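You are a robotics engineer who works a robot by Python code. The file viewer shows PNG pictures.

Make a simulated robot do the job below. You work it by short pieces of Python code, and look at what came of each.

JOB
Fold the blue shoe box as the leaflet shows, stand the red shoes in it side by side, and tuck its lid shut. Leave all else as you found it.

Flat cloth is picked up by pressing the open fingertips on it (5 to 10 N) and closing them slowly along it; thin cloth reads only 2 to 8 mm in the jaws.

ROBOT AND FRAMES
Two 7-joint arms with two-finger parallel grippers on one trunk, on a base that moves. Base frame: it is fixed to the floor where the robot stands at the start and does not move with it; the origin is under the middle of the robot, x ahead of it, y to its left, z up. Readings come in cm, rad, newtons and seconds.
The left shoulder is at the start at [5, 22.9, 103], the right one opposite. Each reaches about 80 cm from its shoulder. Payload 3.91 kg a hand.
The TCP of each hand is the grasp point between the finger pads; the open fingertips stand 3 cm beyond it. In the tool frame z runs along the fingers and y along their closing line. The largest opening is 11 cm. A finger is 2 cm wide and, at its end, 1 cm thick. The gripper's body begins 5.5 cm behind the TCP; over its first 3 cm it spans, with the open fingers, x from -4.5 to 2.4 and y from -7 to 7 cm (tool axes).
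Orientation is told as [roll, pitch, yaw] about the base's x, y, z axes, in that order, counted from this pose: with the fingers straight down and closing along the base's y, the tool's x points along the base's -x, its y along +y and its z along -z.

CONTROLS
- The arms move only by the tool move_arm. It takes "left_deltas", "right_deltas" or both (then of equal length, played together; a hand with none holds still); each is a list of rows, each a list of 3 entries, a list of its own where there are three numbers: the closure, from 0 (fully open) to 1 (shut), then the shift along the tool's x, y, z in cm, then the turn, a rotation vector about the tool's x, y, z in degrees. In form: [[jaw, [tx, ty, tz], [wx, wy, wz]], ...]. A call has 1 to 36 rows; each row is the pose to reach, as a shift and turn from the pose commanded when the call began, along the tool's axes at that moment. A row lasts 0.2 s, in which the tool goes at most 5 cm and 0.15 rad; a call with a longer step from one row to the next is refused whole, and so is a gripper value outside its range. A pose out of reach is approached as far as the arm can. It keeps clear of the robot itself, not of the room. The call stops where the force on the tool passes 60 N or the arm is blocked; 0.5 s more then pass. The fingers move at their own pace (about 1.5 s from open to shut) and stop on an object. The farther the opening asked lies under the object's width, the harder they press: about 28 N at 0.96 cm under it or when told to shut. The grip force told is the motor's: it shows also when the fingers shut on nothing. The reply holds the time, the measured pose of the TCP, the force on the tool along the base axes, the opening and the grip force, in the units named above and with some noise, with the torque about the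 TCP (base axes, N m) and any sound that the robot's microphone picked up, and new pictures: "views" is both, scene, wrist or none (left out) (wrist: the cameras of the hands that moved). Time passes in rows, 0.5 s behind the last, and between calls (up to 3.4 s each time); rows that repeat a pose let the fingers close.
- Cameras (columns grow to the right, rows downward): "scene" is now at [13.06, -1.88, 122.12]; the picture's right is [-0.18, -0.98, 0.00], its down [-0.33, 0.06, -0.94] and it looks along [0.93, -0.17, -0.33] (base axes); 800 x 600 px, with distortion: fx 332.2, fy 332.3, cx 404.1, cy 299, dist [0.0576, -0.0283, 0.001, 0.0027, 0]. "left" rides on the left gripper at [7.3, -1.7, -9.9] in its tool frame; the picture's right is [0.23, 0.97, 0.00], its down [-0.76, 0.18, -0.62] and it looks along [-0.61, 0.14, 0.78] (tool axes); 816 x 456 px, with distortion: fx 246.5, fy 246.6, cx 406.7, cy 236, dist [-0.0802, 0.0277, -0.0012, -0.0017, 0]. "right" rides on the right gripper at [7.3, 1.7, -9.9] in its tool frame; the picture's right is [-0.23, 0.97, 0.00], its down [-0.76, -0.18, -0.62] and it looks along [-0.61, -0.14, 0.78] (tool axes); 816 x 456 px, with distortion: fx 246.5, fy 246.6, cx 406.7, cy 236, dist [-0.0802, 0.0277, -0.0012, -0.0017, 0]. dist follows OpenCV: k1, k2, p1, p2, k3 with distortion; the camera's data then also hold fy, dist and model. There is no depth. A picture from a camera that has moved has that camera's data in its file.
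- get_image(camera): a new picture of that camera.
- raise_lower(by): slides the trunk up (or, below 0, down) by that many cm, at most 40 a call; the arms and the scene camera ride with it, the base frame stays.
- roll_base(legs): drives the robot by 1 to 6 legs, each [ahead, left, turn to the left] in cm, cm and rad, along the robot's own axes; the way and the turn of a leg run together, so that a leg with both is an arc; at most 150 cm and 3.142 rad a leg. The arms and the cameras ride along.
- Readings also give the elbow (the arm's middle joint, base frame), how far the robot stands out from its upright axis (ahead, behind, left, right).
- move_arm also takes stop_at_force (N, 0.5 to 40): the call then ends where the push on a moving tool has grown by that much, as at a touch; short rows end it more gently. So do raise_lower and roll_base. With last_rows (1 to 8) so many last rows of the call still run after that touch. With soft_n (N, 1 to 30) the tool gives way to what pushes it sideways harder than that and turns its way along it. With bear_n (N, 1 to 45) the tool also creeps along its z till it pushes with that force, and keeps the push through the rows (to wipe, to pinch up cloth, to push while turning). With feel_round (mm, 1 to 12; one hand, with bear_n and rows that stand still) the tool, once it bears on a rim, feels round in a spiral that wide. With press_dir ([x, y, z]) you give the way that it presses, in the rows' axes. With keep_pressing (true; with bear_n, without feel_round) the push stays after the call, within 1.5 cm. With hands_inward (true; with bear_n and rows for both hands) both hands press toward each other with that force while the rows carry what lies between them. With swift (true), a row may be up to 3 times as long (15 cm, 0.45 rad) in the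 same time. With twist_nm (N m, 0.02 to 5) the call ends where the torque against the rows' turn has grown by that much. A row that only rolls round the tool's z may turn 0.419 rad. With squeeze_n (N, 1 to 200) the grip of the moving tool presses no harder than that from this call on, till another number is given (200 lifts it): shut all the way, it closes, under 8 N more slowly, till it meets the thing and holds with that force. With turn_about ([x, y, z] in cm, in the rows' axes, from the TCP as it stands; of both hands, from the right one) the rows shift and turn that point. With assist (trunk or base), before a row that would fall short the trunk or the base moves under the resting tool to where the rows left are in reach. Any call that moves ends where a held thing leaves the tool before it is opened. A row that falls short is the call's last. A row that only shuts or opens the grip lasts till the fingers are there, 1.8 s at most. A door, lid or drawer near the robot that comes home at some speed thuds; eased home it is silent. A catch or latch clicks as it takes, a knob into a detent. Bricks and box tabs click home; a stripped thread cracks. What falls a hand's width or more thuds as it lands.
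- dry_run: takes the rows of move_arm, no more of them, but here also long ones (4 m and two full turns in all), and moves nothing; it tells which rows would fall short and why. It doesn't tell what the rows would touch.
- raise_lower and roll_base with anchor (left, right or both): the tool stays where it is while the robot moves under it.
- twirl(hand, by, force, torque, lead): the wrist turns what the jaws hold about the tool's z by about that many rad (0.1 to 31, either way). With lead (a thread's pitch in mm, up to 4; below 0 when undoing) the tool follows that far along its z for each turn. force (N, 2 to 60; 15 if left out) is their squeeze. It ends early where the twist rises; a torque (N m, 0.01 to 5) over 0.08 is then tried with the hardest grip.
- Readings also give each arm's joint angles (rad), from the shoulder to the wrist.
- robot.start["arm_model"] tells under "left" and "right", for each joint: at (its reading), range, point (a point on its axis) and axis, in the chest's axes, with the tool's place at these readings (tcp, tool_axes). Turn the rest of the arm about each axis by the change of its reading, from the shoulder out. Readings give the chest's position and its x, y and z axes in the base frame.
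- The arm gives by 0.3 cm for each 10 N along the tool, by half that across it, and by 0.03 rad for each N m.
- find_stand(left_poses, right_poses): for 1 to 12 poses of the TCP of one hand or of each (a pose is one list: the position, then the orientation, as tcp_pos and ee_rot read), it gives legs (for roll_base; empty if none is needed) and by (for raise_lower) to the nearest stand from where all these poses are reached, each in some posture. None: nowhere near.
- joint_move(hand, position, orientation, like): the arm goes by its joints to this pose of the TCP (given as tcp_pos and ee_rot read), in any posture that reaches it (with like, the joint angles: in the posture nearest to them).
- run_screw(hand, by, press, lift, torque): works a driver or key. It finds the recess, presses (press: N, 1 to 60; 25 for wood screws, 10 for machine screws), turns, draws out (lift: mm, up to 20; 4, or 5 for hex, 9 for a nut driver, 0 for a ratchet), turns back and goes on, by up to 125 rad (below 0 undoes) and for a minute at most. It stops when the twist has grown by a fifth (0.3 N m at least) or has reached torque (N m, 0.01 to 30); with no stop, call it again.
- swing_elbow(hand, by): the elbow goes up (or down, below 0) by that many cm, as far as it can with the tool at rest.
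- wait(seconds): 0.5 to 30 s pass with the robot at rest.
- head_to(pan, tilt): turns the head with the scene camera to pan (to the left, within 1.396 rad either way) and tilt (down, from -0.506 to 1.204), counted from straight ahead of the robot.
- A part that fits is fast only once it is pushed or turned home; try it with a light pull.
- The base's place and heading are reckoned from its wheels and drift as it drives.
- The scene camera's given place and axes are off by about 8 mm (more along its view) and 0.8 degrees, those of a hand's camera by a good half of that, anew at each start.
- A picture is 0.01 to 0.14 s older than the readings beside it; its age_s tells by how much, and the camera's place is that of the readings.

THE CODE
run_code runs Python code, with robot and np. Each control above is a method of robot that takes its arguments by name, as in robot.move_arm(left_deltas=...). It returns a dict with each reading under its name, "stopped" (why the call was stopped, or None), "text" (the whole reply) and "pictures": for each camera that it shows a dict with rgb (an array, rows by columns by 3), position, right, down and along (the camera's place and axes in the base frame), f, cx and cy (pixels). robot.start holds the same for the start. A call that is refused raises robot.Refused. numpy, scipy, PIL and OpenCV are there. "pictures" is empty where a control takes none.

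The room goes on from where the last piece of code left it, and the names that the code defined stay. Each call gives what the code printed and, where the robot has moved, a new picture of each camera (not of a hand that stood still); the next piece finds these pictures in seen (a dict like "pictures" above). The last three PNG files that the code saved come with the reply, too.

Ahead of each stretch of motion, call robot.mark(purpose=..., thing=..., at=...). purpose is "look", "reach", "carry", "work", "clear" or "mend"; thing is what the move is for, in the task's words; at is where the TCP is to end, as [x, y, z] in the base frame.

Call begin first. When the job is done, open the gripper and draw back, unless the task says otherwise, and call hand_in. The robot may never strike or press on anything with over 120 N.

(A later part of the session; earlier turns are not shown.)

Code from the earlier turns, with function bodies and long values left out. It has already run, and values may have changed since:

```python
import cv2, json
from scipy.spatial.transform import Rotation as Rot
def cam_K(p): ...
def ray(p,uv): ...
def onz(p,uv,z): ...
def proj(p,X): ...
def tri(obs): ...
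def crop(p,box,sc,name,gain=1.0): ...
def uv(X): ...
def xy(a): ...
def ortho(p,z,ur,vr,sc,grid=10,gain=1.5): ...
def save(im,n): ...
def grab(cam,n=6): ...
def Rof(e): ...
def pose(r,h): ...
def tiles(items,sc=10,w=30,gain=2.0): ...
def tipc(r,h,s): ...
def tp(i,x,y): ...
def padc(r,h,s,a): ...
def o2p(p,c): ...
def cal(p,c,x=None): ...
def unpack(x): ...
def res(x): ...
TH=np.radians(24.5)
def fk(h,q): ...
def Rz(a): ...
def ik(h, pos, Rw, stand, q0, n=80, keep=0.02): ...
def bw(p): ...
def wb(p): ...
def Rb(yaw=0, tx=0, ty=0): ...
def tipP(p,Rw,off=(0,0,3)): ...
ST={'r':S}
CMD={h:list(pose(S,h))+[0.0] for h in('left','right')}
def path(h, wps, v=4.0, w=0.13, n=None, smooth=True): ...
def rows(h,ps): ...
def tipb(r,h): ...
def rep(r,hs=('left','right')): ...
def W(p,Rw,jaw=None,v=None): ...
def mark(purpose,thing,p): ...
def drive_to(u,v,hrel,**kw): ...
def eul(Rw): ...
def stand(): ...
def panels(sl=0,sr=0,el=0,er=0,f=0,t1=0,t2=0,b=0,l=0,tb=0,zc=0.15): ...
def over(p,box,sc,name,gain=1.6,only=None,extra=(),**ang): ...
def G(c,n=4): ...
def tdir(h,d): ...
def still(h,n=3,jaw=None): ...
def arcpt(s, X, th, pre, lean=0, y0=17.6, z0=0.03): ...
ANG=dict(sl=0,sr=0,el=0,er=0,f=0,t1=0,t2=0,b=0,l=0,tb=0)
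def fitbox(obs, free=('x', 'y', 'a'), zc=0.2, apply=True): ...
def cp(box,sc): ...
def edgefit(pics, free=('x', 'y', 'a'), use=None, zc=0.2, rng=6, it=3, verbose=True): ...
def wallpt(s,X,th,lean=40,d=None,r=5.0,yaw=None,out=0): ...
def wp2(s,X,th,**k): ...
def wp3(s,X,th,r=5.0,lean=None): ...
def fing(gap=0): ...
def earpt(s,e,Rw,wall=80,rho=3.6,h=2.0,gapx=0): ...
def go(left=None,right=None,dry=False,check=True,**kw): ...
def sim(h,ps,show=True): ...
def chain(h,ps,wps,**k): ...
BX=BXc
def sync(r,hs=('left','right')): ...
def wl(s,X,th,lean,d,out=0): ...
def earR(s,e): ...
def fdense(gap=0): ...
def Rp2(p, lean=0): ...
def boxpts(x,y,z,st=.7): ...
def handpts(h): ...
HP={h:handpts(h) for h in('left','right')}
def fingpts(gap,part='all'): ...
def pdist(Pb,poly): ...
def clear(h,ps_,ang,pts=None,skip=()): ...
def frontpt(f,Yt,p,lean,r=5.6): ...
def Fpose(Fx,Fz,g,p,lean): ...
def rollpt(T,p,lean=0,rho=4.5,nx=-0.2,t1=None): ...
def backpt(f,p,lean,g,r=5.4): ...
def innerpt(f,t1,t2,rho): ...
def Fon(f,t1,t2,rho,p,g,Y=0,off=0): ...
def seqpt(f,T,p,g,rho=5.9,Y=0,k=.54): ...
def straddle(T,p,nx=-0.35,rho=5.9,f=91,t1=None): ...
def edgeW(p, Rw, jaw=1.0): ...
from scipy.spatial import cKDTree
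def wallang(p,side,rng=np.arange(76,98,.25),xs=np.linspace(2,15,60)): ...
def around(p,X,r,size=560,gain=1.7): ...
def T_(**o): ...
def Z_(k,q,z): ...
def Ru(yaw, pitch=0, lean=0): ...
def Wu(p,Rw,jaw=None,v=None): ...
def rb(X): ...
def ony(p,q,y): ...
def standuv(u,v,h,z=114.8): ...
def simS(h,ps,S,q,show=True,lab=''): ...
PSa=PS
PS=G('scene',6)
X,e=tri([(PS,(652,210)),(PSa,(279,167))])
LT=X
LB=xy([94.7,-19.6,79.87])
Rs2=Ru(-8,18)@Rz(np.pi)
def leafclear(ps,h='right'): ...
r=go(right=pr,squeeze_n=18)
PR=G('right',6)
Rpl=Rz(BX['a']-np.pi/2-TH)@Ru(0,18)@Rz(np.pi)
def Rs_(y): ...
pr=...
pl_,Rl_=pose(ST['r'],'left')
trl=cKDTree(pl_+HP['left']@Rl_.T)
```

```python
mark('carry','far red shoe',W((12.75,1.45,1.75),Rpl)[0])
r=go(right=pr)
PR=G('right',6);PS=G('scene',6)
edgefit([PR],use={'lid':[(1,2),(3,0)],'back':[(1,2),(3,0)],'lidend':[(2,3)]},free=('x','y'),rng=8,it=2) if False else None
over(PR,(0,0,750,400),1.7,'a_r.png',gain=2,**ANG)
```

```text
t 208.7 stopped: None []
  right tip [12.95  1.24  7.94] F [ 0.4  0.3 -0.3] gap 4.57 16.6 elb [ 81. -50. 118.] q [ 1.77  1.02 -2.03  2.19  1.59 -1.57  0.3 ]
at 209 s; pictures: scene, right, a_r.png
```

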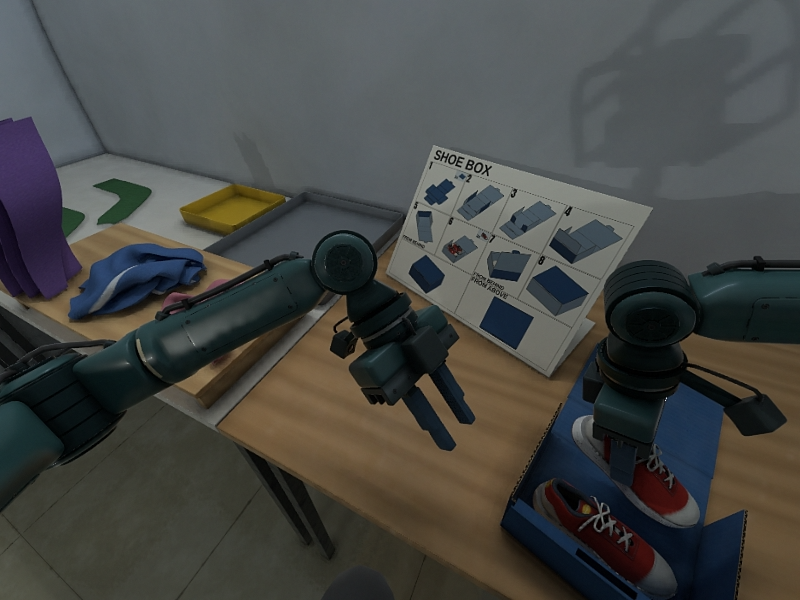

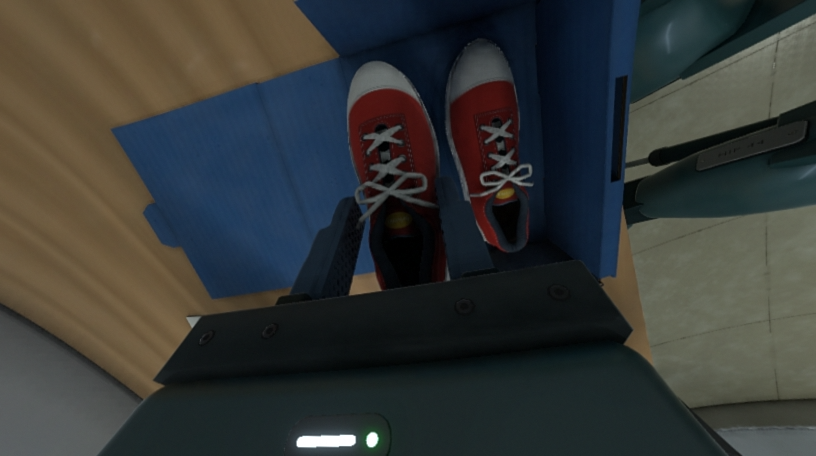

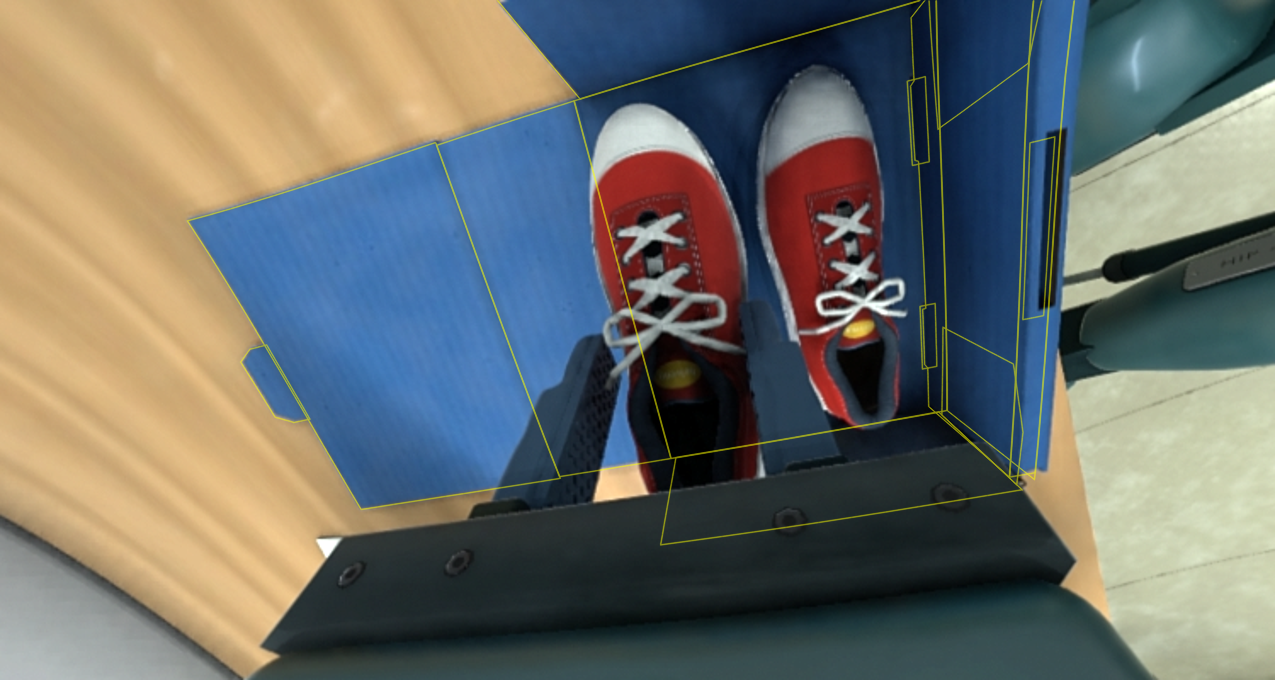

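```python
crop(PS,(520,380,720,600),4.5,'a_s.png',2.0)
crop(PR,(320,30,560,300),3.6,'a_r.png',2.0)
```

```text
at 209 s; pictures: a_s.png, a_r.png
```

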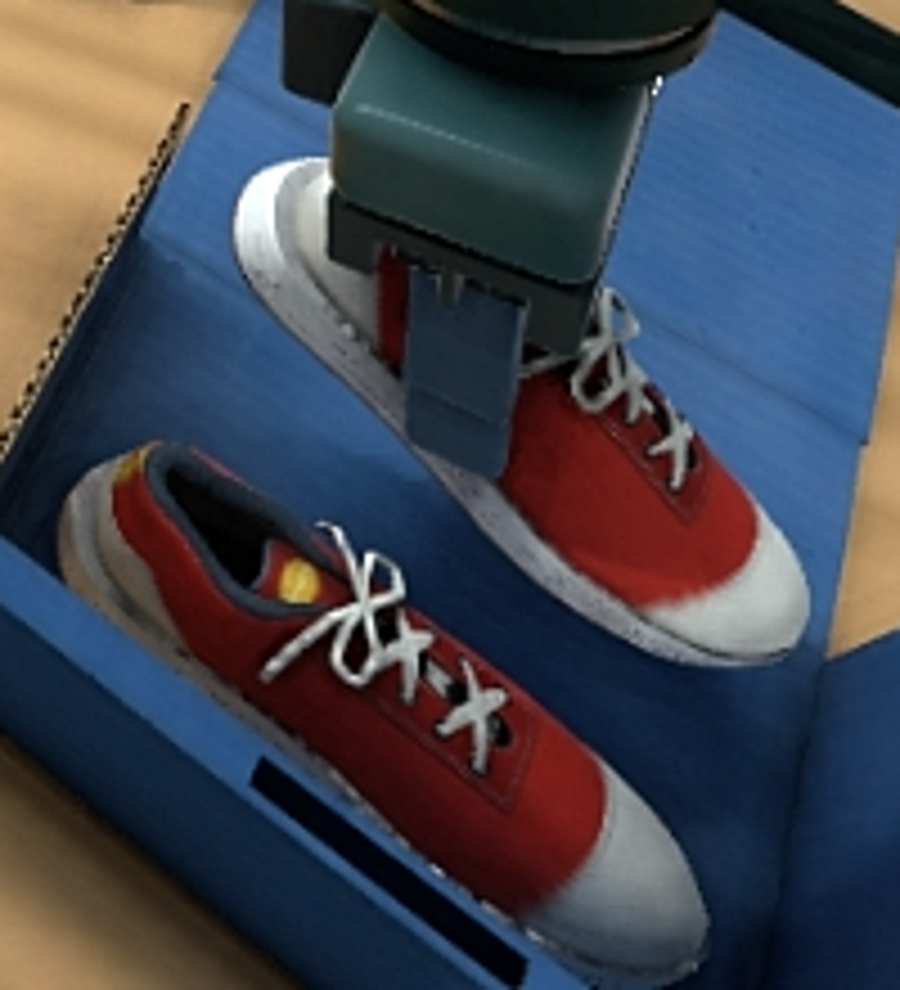

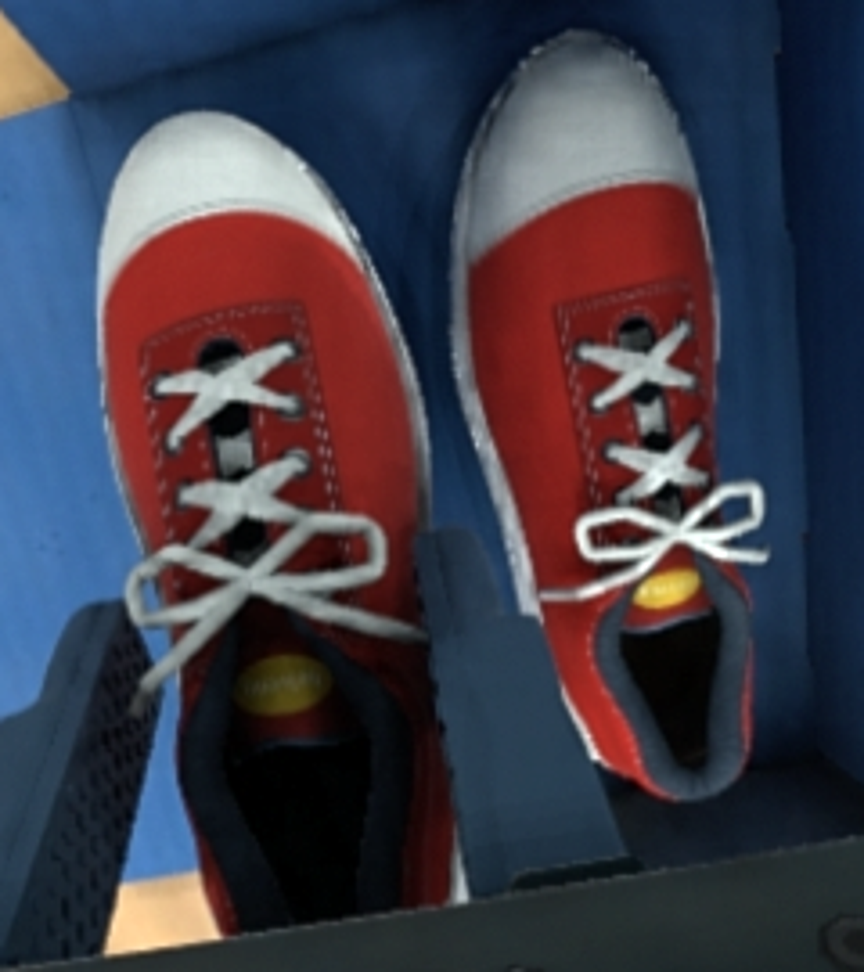

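```python
cs=cp((520,380),4.5);cr=cp((320,30),3.6)
def TB(a,b):
    X,e=tri([(PS,cs(*a)),(PR,cr(*b))]);return wb(X).round(2),round(e[0],2)
for n,a,b in [('1 knot',(360,610),(682,533)),('1 X',(480,708),(643,368)),('1 cap',(603,800),(590,186)),('1 toe',(705,960),(580,32)),('1 collar',(155,447),(700,797)),
              ('2 knot',(598,355),(250,582)),('2 X',(678,438),(235,383)),('2 cap',(755,535),(215,213)),('2 toe',(805,635),(200,112))]: print(n,*TB(a,b))
d=ray(PS,cs(236,215))[0];o=wb(PS['position']);d=wb(PS['position']+d)-o;print('heel',(o+d*(13-o[0])/d[0]).round(2))
```

```text
1 knot [5.7  1.54 5.74] 0.12
1 X [ 5.86 -1.38  4.98] 0.08
1 cap [ 6.22 -4.43  4.14] 0.21
1 toe [ 5.49 -7.51  2.02] 0.07
1 collar [5.88 6.73 6.02] 0.18
2 knot [12.59 -0.1  10.64] 0.01
2 X [12.39 -2.4   9.59] 0.15
2 cap [12.3  -4.74  8.03] 0.16
2 toe [12.47 -6.91  5.39] 0.06
heel [13.    7.59  7.26]
at 209 s; pictures: none, as the robot has not moved
```

```python
sync(ST['r'],['right'])
def Rpl_(p): return Rz(BX['a']-np.pi/2-TH)@Ru(0,p)@Rz(np.pi)
pr=path('right',[W((12.85,1.25,5.5),Rpl_(26)),W((12.8,1.25,3.6),Rpl_(28)),W((12.8,1.25,1.4),Rpl_(28),None,0.6)],v=1.3)
mark('carry','far red shoe',W((12.8,1.25,2),Rpl_(28))[0])
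r=go(right=pr,stop_at_force=4)
PR=G('right',6);PS=G('scene',6)
crop(PS,(490,380,750,600),4,'a_s.png',2.0)
over(PR,(200,0,650,330),2.4,'a_r.png',gain=2,only=['base','top','sider','back'],**ANG)
```

```text
t 212.0 stopped: stopped in row 8 (right hand): the force on the tool changed by as much as was asked; the commanded pose now lies on the row's line, as far along as the tool got []
  right tip [12.89  1.39  2.14] F [ 0.3 -0.1  1.4] gap 4.28 16.1 elb [ 83. -44. 115.] q [ 1.63  0.82 -2.11  2.02  1.55 -1.57  0.34]
at 212 s; pictures: scene, right, a_s.png, a_r.png
```

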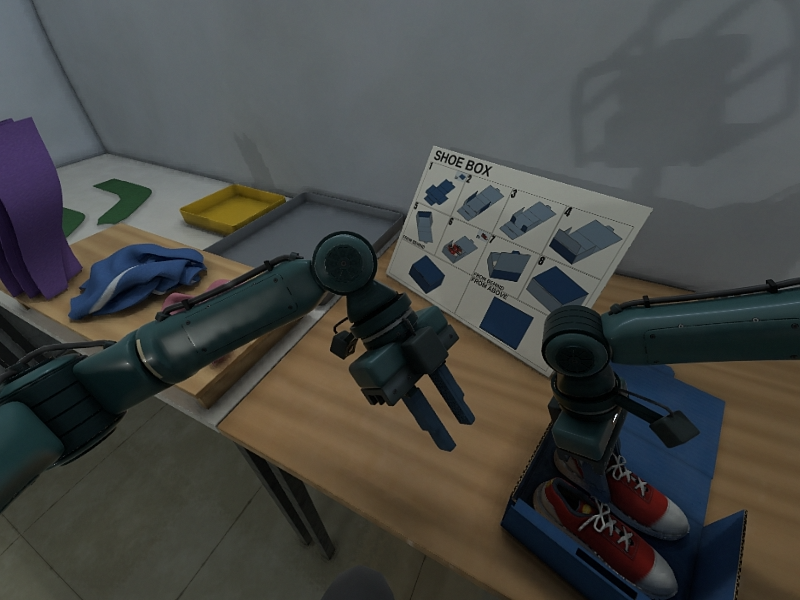

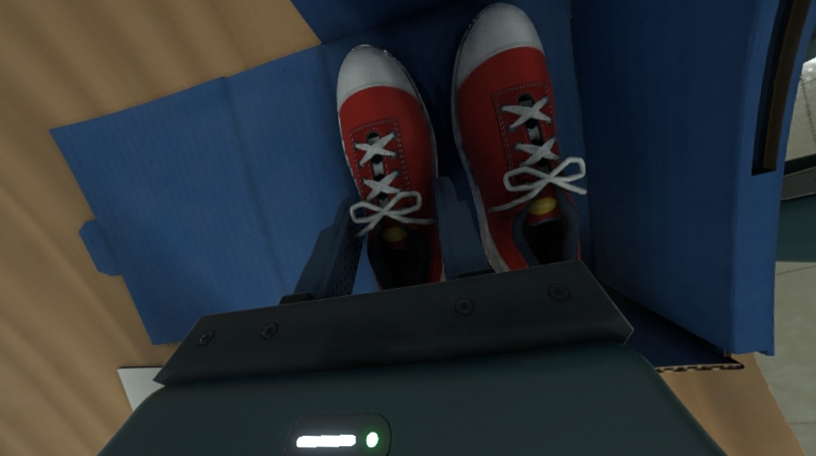

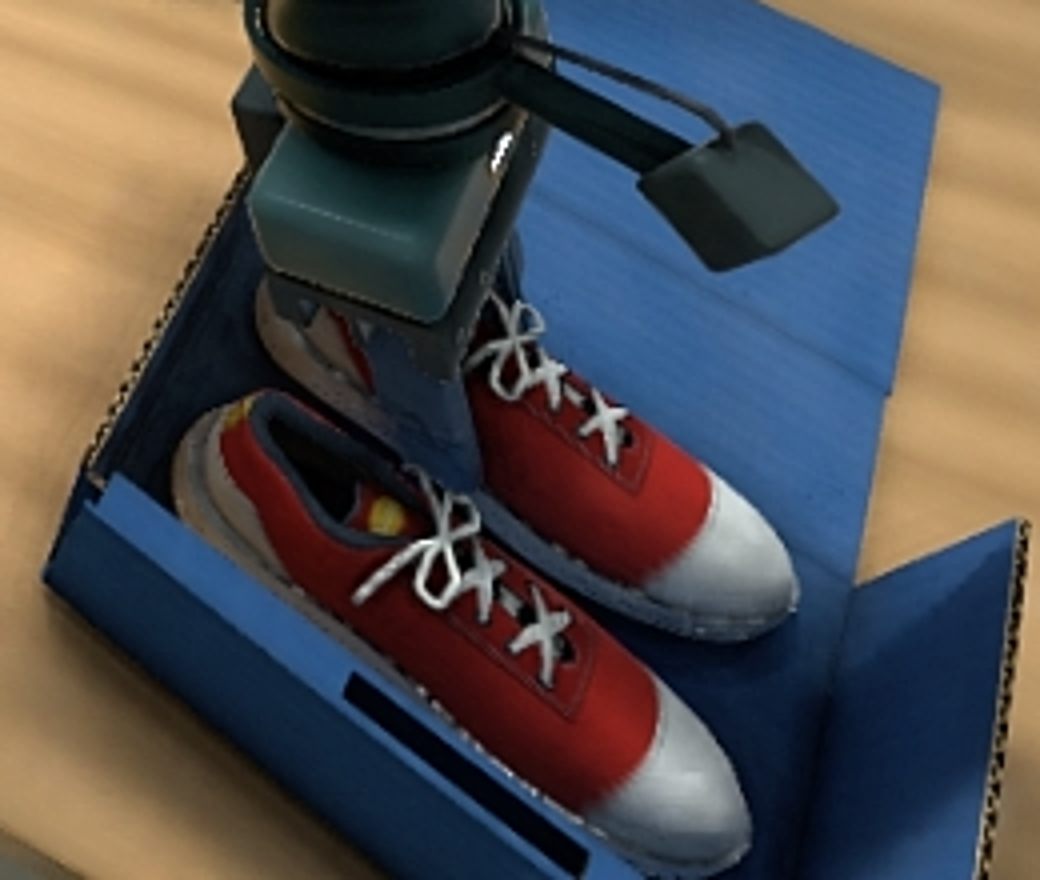

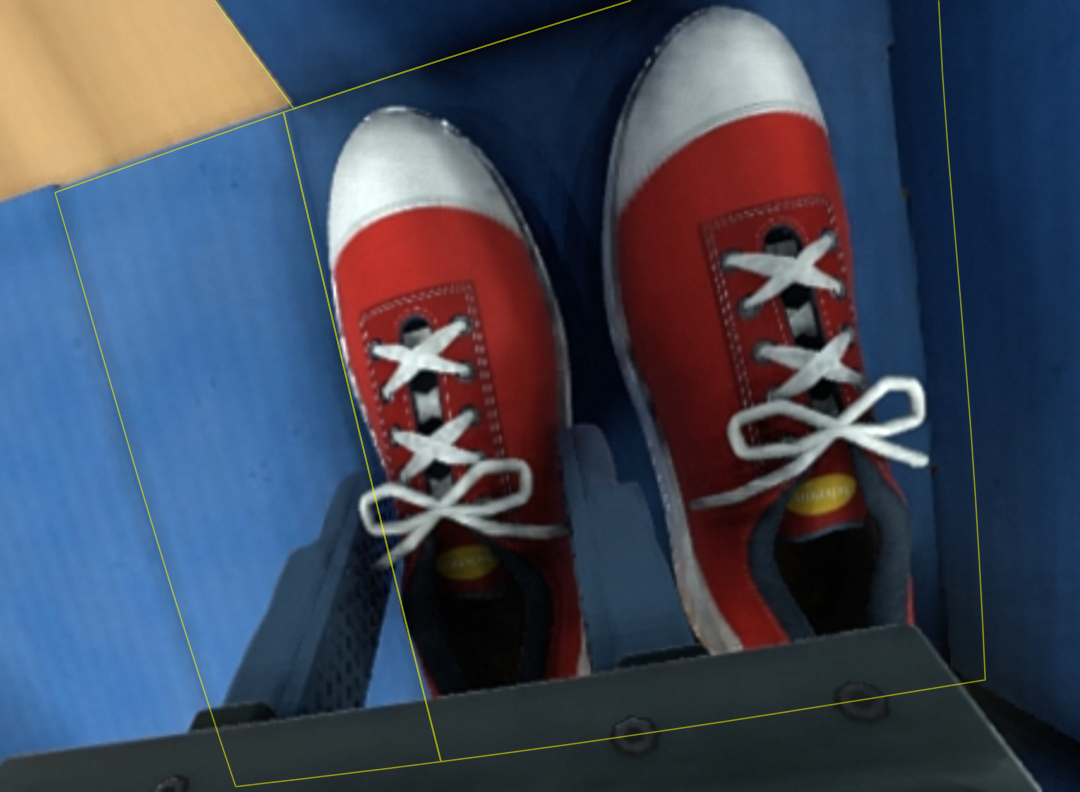

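```python
def orthob(p,z,xr,yr,sc,grid=2,gain=1.8):
    xs=np.arange(xr[1],xr[0],-1/sc);ys=np.arange(yr[1],yr[0],-1/sc);XX,YY=np.meshgrid(xs,ys,indexing='ij')
    Xw=bw(np.stack([XX,YY,np.full_like(XX,z)],-1).reshape(-1,3));q=proj(p,Xw);d=Xw-p['position'];q[(d@p['along'])/np.linalg.norm(d,axis=1)<.4]=-10
    im=cv2.remap(p['rgb'],q[:,0].reshape(XX.shape).astype(np.float32),q[:,1].reshape(XX.shape).astype(np.float32),cv2.INTER_CUBIC);im=np.clip(im*float(gain),0,255).astype(np.uint8);ov=im.copy()
    for x in np.arange(np.ceil(xr[0]/grid)*grid,xr[1],grid):
        r_=int(round((xr[1]-x)*sc));cv2.line(ov,(0,r_),(im.shape[1],r_),(255,255,0),1);[cv2.putText(i,'%g'%x,(2,r_-2),0,0.45,(255,255,255),1) for i in(im,ov)]
    for y in np.arange(np.ceil(yr[0]/grid)*grid,yr[1],grid):
        c_=int(round((yr[1]-y)*sc));cv2.line(ov,(c_,0),(c_,im.shape[0]),(255,255,0),1);[cv2.putText(i,'%g'%y,(c_+2,12),0,0.45,(255,255,255),1) for i in(im,ov)]
    return cv2.addWeighted(im,.7,ov,.3,0)
save(np.hstack([orthob(PR,1.3,(-1,19),(-11,11),32),orthob(PS,1.3,(-1,19),(-11,11),32)]),'a_r.png')
```

```text
at 212 s; pictures: a_r.png
```

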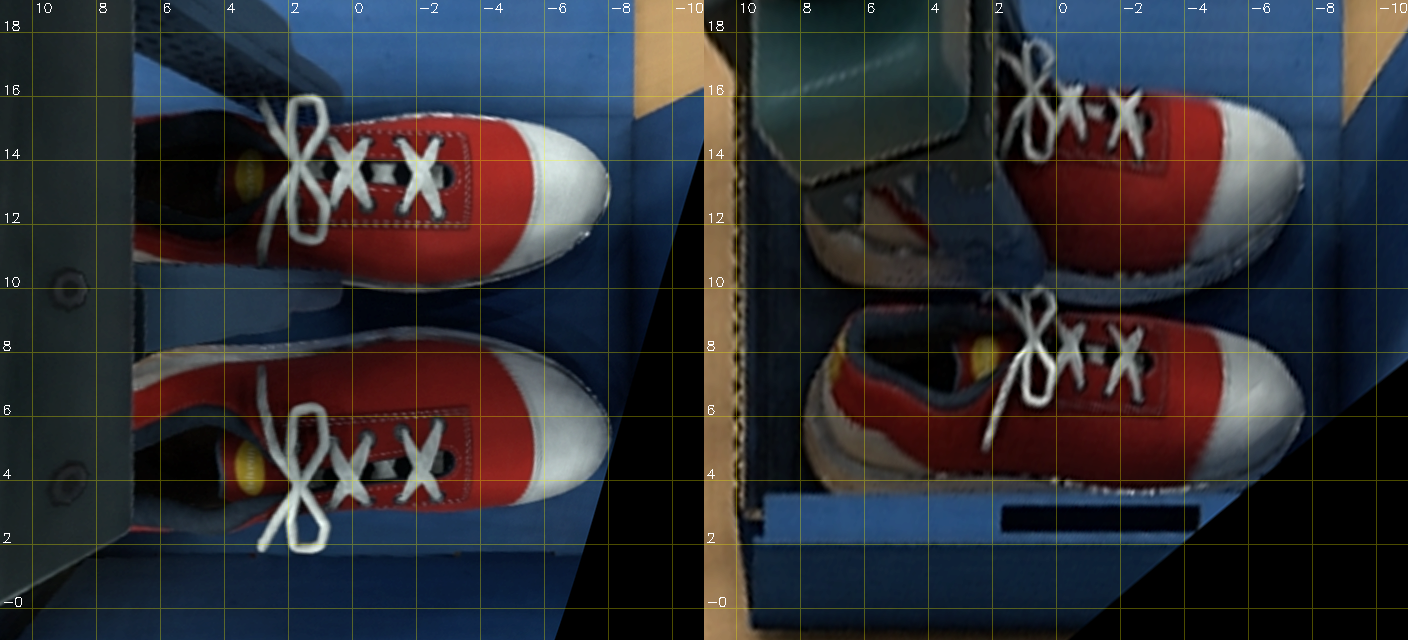

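```python
pr_,Rr_=pose(ST['r'],'right')
def tool_hit(p,q,axis,val):
    o=(p['position']-pr_)@Rr_;d=ray(p,q)[0]@Rr_;return (o+d*(val-o[axis])/d[axis]).round(2)
print('rail corners',[tool_hit(PR,q,2,-5.5) for q in[(205,316),(582,262)]])
def Fp(x,z,p,g,Y=0): # pose with the far finger's inner tip edge at (x,z)
    Rw=Rp2(p,0);return (tipP((x,Y,z),Rw,(0,-g/2,3)),Rw,float(np.clip(1-g/11,0,1)))
def endp(b,l,d=15.45):
    b,s=np.radians(b),np.radians(b+l);return np.array([15.95+7.25*np.cos(b)+d*np.cos(s),.15+7.25*np.sin(b)+d*np.sin(s)])
q=ST['r']['right_joint angles'];S=stand()
seq=[Fp(20,10,-5,5),Fp(32,9,-15,4.5),Fp(41,7,-22,4.5),Fp(40.5,2,-22,3.2),Fp(39,4,-15,.3),Fp(38,4.5,20,.3),Fp(37.3,4.2,45,.3),Fp(37,4,58,.3),Fp(38,4.5,20,2),Fp(38.3,1.5,-20,6)]
q=simS('right',seq,S,q)
for dx,pe in((0,-10),(7,0),(7,10)):
    print(dx,pe);simS('right',[Fp(endp(b,l)[0]+dx*t,endp(b,l)[1]-2.3,-20+(pe+20)*t,6) for b,l,t in((20,16,.2),(40,29,.5),(55,38,.8),(70,48,1))]+[Fp(*(endp(90,l,13)+[dx,0]),pe,5) for l in(50,70,90)],S,q)
```

```text
rail corners [array([ 2.62, -4.8 , -5.5 ]), array([ 2.48,  5.55, -5.5 ])]
 [17.5  0.  10.2] [ 1.86  1.36 -1.99  2.17  1.63 -1.43 -0.07] 0.0 [ 75. -58. 116.]
 [29.8 -0.   9.6] [ 1.78  1.16 -1.99  1.5   1.9  -1.49 -0.58] 0.0 [ 79. -54. 117.]
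 [38.9  0.   7.8] [ 1.58  0.81 -1.97  0.67  2.08 -1.67 -1.05] 0.0 [ 84. -44. 114.]
 [39.   0.   2.6] [ 1.46  0.74 -1.96  0.54  2.11 -1.61 -1.12] 0.001 [ 84. -42. 111.]
 [38.9 -0.   4. ] [ 1.58  0.89 -2.    0.88  2.01 -1.46 -0.94] 0.0 [ 83. -47. 114.]
 [37.9 -0.   4.4] [ 1.8   1.18 -2.19  1.69  1.24 -1.06 -0.21] 0.0 [ 78. -55. 117.]
 [37.2 -0.   4.1] [ 1.71  1.2  -2.27  1.96  0.51 -1.16  0.37] 0.0 [ 78. -55. 115.]
 [36.9 -0.   3.9] [ 1.6   1.14 -2.31  1.99  0.19 -1.32  0.61] 0.0 [ 79. -53. 114.]
 [37.1 -0.   4.2] [ 1.85  1.18 -2.25  1.72  1.24 -1.04 -0.17] 0.0 [ 78. -55. 117.]
 [35.5  0.   2.5] [ 1.61  0.91 -2.14  0.98  2.14 -1.43 -0.93] 0.001 [ 83. -47. 115.]
0 -10
 [32.4  0.  10.3] [ 1.87  1.05 -2.16  1.3   2.05 -1.5  -0.72] 0.0 [ 80. -51. 119.]
 [24.1 -0.  17.7] [ 2.14  1.23 -2.14  1.76  1.98 -1.61 -0.39] 0.0 [ 76. -56. 120.]
 [16.4 -0.  19.8] [ 2.25  1.32 -2.11  2.09  1.98 -1.63 -0.11] 0.0 [ 74. -58. 120.]
 [ 8.2  0.  18.8] [ 2.28  1.33 -2.1   2.4   1.97 -1.54  0.17] 0.0 [ 74. -59. 120.]
 [ 3.5  0.  16.2] [ 2.14  1.28 -2.04  2.51  1.91 -1.44  0.32] 0.03 [ 75. -57. 120.]
 [ 1.3  0.  12.3] [ 1.79  1.23 -1.87  2.51  1.75 -1.4   0.39] 0.085 [ 77. -56. 117.]
 [0.5 0.  7.8] [ 1.44  1.22 -1.73  2.51  1.52 -1.38  0.43] 0.081 [ 78. -55. 113.]
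7 0
 [33.8  0.  10.2] [ 1.87  1.04 -2.16  1.26  2.03 -1.49 -0.74] 0.0 [ 80. -51. 119.]
 [27.6  0.  17.5] [ 2.14  1.21 -2.16  1.69  1.92 -1.57 -0.44] 0.0 [ 77. -56. 121.]
 [21.9  0.  19.4] [ 2.26  1.3  -2.14  2.    1.84 -1.6  -0.2 ] 0.0 [ 74. -58. 120.]
 [15.2  0.  18.3] [ 2.29  1.34 -2.14  2.3   1.77 -1.57  0.06] 0.0 [ 74. -59. 120.]
 [10.5  0.  15.8] [ 2.25  1.33 -2.17  2.46  1.72 -1.49  0.23] 0.0 [ 74. -58. 120.]
 [ 8.2  0.  11.8] [ 2.1   1.29 -2.19  2.51  1.58 -1.39  0.33] 0.014 [ 75. -57. 119.]
 [7.4 0.  7.4] [ 1.94  1.25 -2.23  2.51  1.39 -1.3   0.4 ] 0.013 [ 77. -56. 118.]
7 10
 [33.8 -0.  10.1] [ 1.88  1.06 -2.17  1.31  2.   -1.46 -0.71] 0.0 [ 80. -51. 119.]
 [27.6 -0.  17.2] [ 2.17  1.23 -2.17  1.77  1.83 -1.54 -0.38] 0.001 [ 76. -56. 121.]
 [21.9  0.  19. ] [ 2.28  1.32 -2.15  2.12  1.7  -1.57 -0.11] 0.0 [ 74. -58. 120.]
 [15.2 -0.  17.8] [ 2.3   1.33 -2.16  2.42  1.6  -1.57  0.19] 0.0 [ 74. -59. 120.]
 [10.5 -0.  15.3] [ 2.11  1.27 -2.04  2.51  1.56 -1.54  0.36] 0.047 [ 76. -57. 120.]
 [ 8.3 -0.  11.4] [ 1.7   1.22 -1.8   2.51  1.4  -1.56  0.45] 0.098 [ 78. -55. 116.]
 [ 7.5 -0.   7. ] [ 1.31  1.2  -1.62  2.51  1.16 -1.57  0.49] 0.089 [ 78. -55. 111.]
at 212 s; pictures: none, as the robot has not moved
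```

```python
PL=G('left',6)
ANG.update(f=87)
over(PL,(380,70,690,240),4,'a_l.png',gain=2.4,only=['base','top','slot','front','sidel','back','lid','tab'],**ANG)
over(PR,(560,0,816,400),2.6,'a_r.png',gain=2,only=['base','top','slot','front'],**ANG)
```

```text
at 212 s; pictures: a_l.png, a_r.png
```

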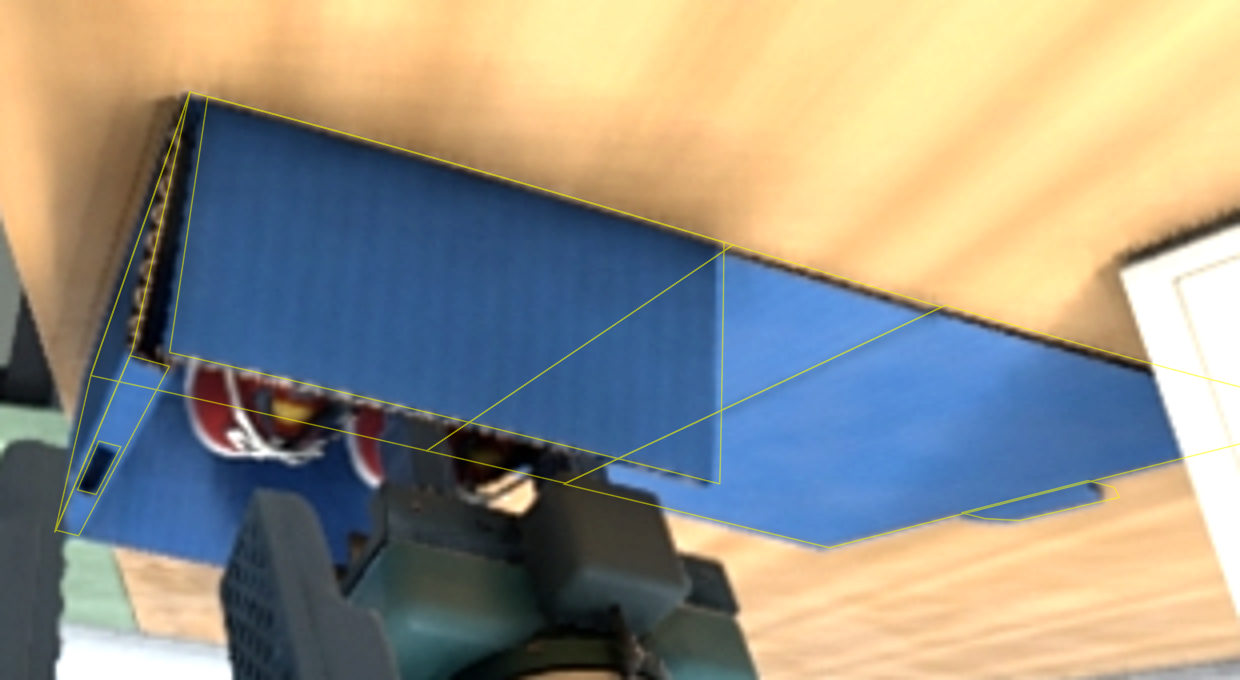

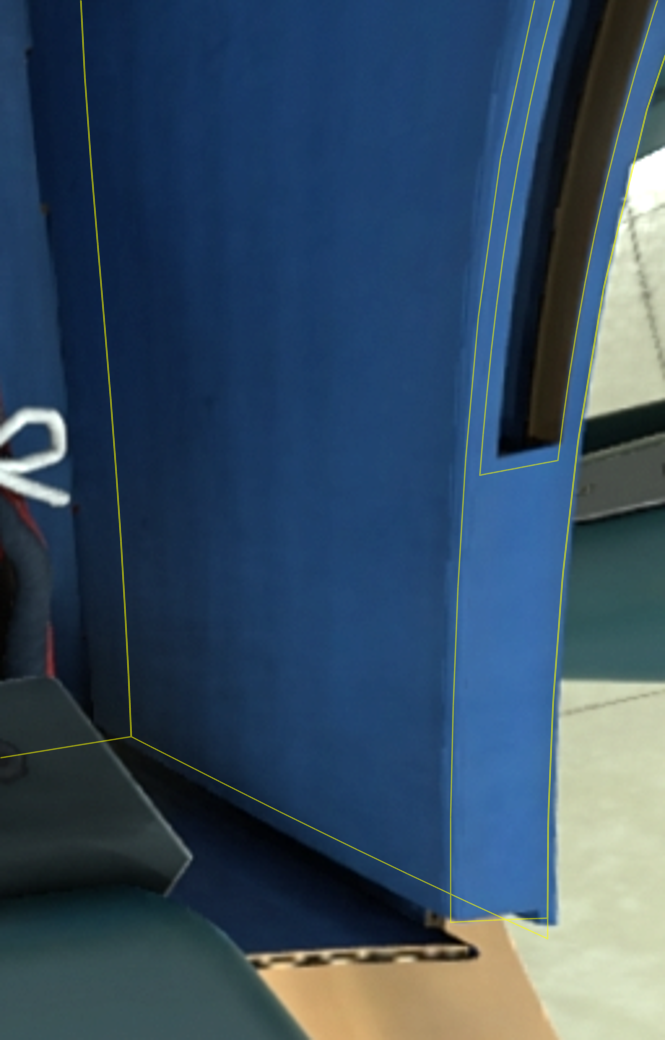

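```python
def Ty(th): return Rot.from_rotvec([0,-np.radians(th),0]).as_matrix()
def LP(th,tip=(0.5,5.0,4.7),jaw=1.0,lean=-45):
    Rw=Rb(-90,lean,0);Rw=Rz(BX['a'])@Ty(th)@Rz(BX['a']).T@Rw;return W(Ty(th)@np.array(tip,float),Rw,jaw)
sync(ST['r'])
t0=wb(CMD['right'][0]+3*CMD['right'][1][:,2]);print(t0)
pr=[(CMD['right'][0],CMD['right'][1],1-5.5/11)]
pr=chain('right',pr,[W(t0+[0,1.0,3.5],Rpl_(26),1-5.6/11,2.5),W(t0+[0.8,1.2,7.8],Rpl_(20),1-5.6/11),W((24,0.5,11),Rp2(-8,-8),1-5/11),Fp(38,9,-20,4),Fp(42,7,-22,3.4)],v=3.5)
jo=1-2.7/11
pl=[tuple(CMD['left'])]*4
pl=chain('left',pl,[LP(3,(0.5,11,10.9),jo),LP(3,(0.5,5.0,4.8),jo)],v=2.2)
print(len(pl),len(pr))
n=max(len(pl),len(pr));ex=lambda ps:ps+[ps[-1]]*(n-len(ps))
print([round(float(cKDTree(a[0]+HP['left']@a[1].T).query(b[0]+HP['right']@b[1].T)[0].min()),1) for a,b in zip(ex(pl),ex(pr))]);print(leafclear(pr))
sim('left',pl[-1:])
mark('clear','far red shoe',pr[4][0])
go(left=pl,right=pr,dry=True)
```

```text
[12.894  1.392  2.139]
11 12
[6.1, 6.9, 9.0, 11.2, 12.0, 14.1, 16.5, 19.0, 22.0, 25.4, 28.7, 31.5]
[10.5, 11.0, 12.4, 12.9, 11.2, 9.4, 8.4, 7.6, 6.9, 7.3, 8.0, 9.6]
[0.2 5.  4.8] [ 0.88  0.13 -1.34  1.74  1.46 -1.21 -0.9 ] 0.0 [54. 18. 95.]
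dry 12 every row is in reach
at 212 s; pictures: scene
```

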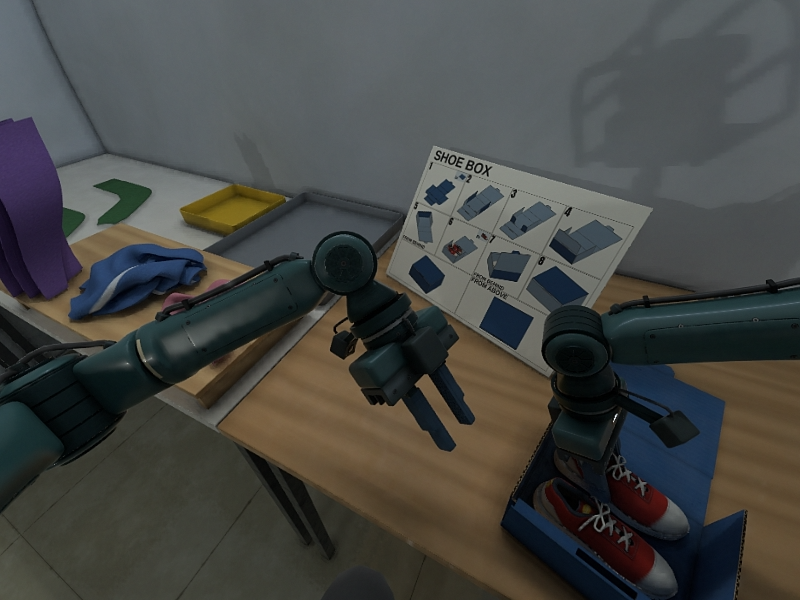

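```python
pr=[(CMD['right'][0],CMD['right'][1],1-5.5/11)]
pr=chain('right',pr,[W(t0+[0,1.0,3.5],Rpl_(26),1-5.6/11,2.5),W(t0+[0.3,1.2,7.3],Rpl_(20),1-5.6/11)],v=3.5)
mark('clear','far red shoe',pr[-1][0])
r=go(right=pr,squeeze_n=200)
pr=path('right',[W((24,0.8,11),Rp2(-8,-8),1-5/11),Fp(38,9,-20,4),Fp(42,7,-22,3.4)],v=3.5)
pl=path('left',[LP(3,(0.5,11,10.9),jo),LP(3,(0.5,5.0,4.8),jo)],n=len(pr))
mark('reach','front wall and lid tab of the blue shoe box',pr[-1][0])
r=go(left=pl,right=pr,squeeze_n=200)
PL=G('left',6);PR=G('right',6);PS=G('scene',6)
over(PL,(300,60,690,300),3,'a_l.png',gain=2.4,only=['base','top','slot','front','sidel','back','lid','tab'],**ANG)
over(PR,(250,60,640,300),3,'a_r.png',gain=2,only=['base','lid','back','tab'],**ANG)
```

```text
t 213.5 stopped: None []
  right tip [13.09  2.46  9.43] F [-0.8 -0.4 -0.5] gap 5.47 0.1 elb [ 82. -48. 118.] q [ 1.78  0.96 -1.99  2.14  1.65 -1.63  0.3 ]
t 215.8 stopped: None []
  left tip [0.27 4.92 4.7 ] F [ 0.1  0.2 -0.8] gap 2.79 0.1 elb [54. 18. 95.] q [ 0.87  0.13 -1.33  1.74  1.46 -1.23 -0.89]
  right tip [40.09  0.22  7.45] F [-1.  -0.2  0.7] gap 3.36 0.0 elb [ 84. -41. 113.] q [ 1.52  0.71 -1.9   0.44  2.05 -1.74 -1.15]
at 216 s; pictures: scene, right, left, a_l.png, a_r.png
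```

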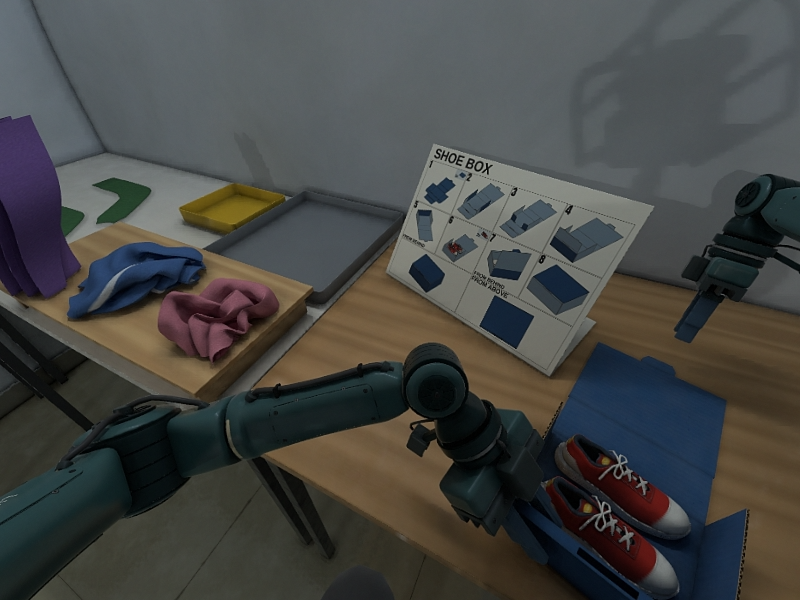

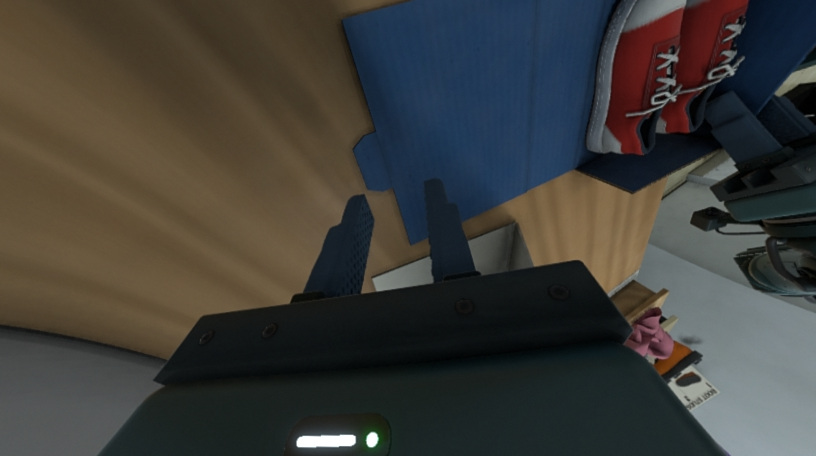

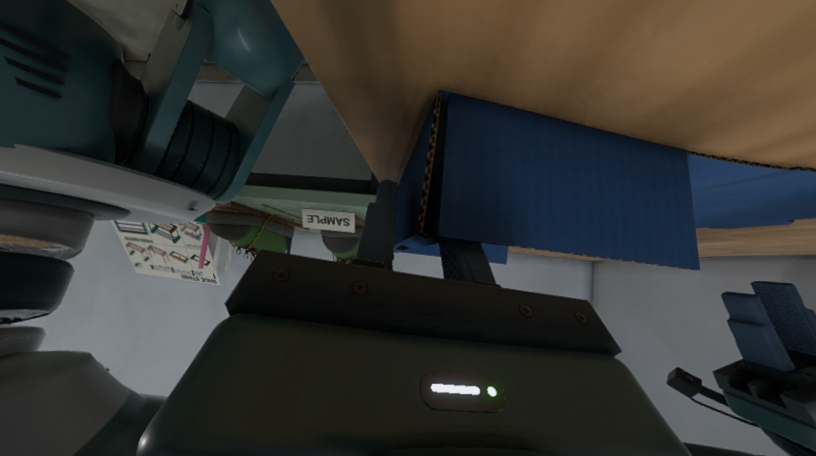

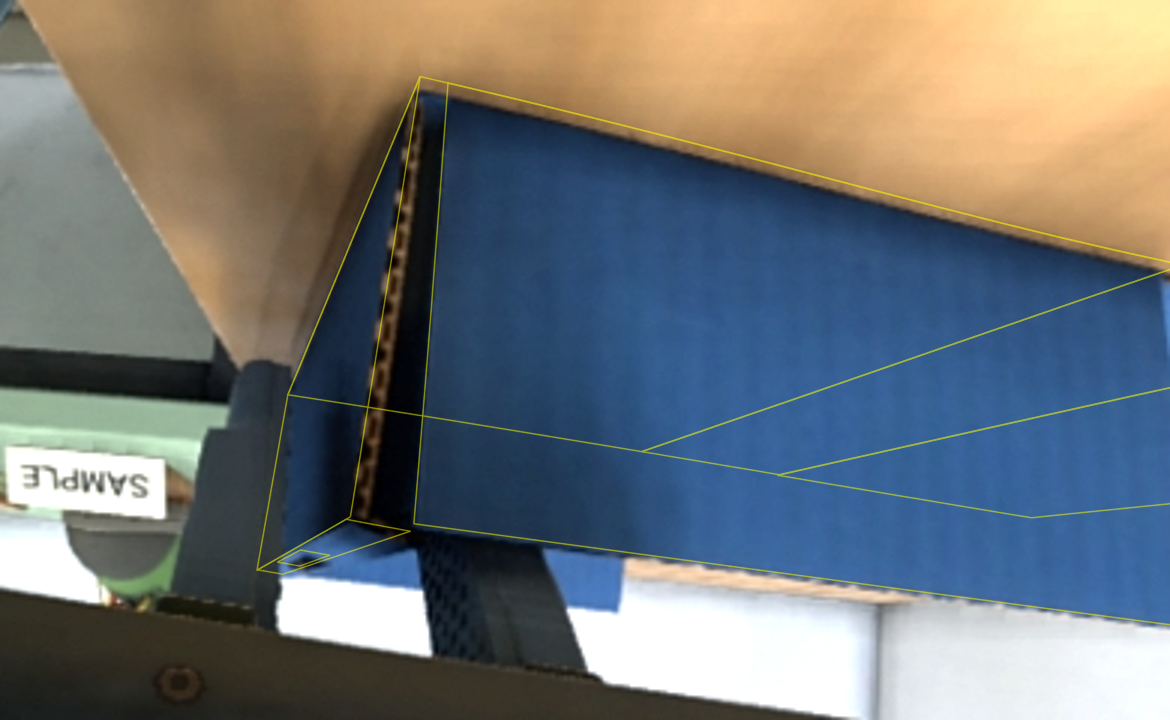

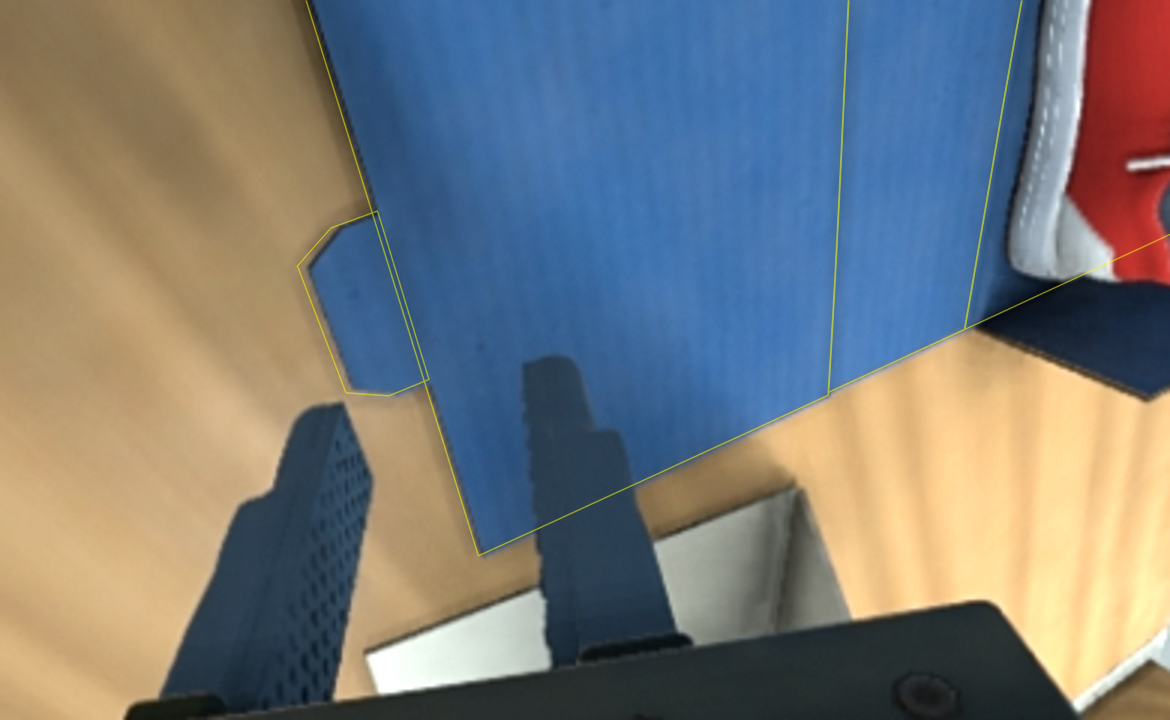

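```python
pl=[(CMD['left'][0],CMD['left'][1],1.0)]
pl=chain('left',pl,[LP(6.5,(0.52,5.0,4.8)),LP(10,(0.52,5.0,4.8))],n=4)
mark('work','blue shoe box',pl[-1][0])
r=go(left=pl)
print(r['left_moment'])
PL=G('left',6);PR=G('right',6);PS=G('scene',6)
```

```text
t 217.3 stopped: None []
  left tip [-0.22  4.95  4.69] F [ 0.8 -0.5  0. ] gap 1.28 28.4 elb [53. 19. 94.] q [ 0.85  0.18 -1.34  1.84  1.37 -1.15 -0.91]
[0.15, 0.21, -0.02]
at 217 s; pictures: scene, left
```

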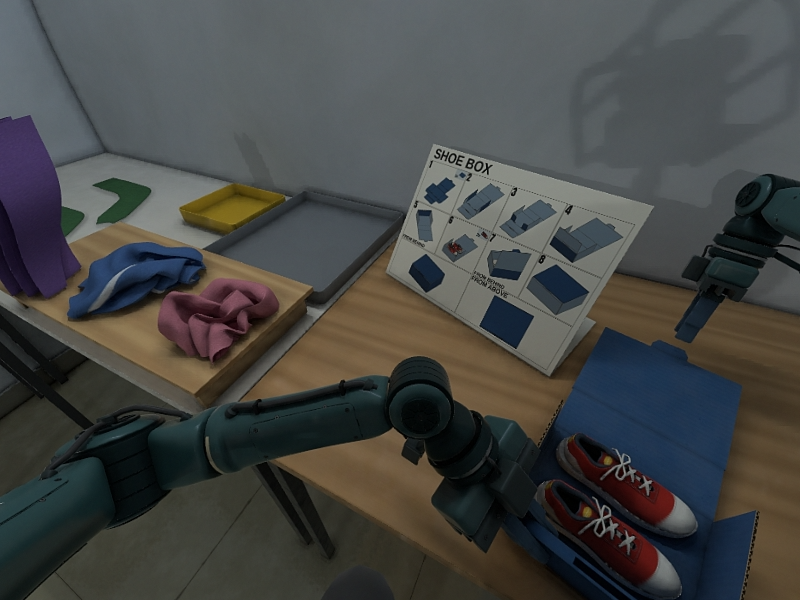

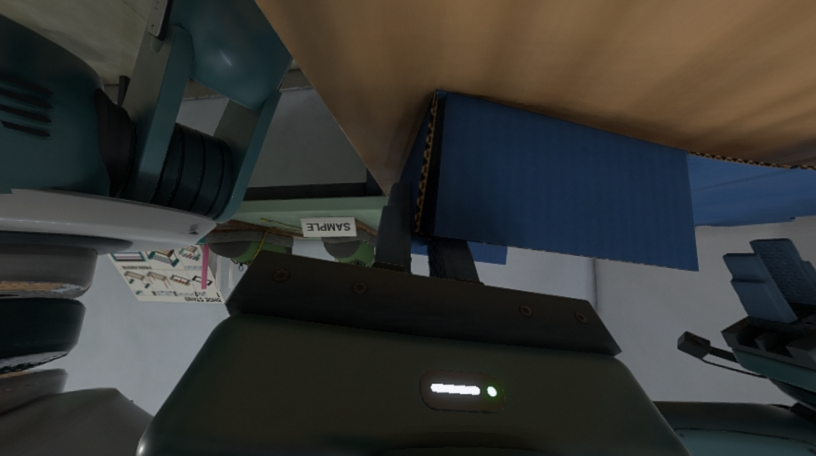

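```python
if '_panels0' not in globals(): _panels0=panels
def panels(ti=0,**k):
    T_=Ty(ti);return {n:q@T_.T for n,q in _panels0(**k).items()}
ANG.update(ti=6.5,b=-1,l=0)
BXb=dict(o=BX['o'].copy(),a=BX['a'])
edgefit([PS,PR],use={'lid':[(1,2),(3,0)],'back':[(1,2),(3,0)],'lidend':[(2,3)],'tab':[(3,4)]},free=('x','y','a','ti','b'),rng=8)
print(panels(**ANG)['tab'].round(2))
over(PR,(250,0,720,300),2.6,'a_r.png',gain=2,only=['base','lid','back','tab','sidel'],**ANG)
over(PS,(520,290,780,600),3,'a_s.png',gain=2,only=['base','lid','back','tab','sidel','sider','top'],**ANG)
over(PL,(380,60,816,300),2.6,'a_l.png',gain=2.4,only=['base','top','slot','front','sidel','back','lid','tab'],**ANG)
```

```text
n 96 rms 0.45 uv [ 66.58 -25.82  79.87] rel -14.34 {'sl': 87.0, 'sr': 85.0, 'el': 90.0, 'er': 90.0, 'f': 87.0, 't1': 90.0, 't2': 89.0, 'b': -0.9, 'ti': 6.9}
[[38.25 -2.5   4.39]
 [38.25  2.5   4.39]
 [39.54  2.5   4.53]
 [40.68  1.9   4.65]
 [40.68 -1.9   4.65]
 [39.54 -2.5   4.53]]
at 217 s; pictures: a_r.png, a_s.png, a_l.png
```

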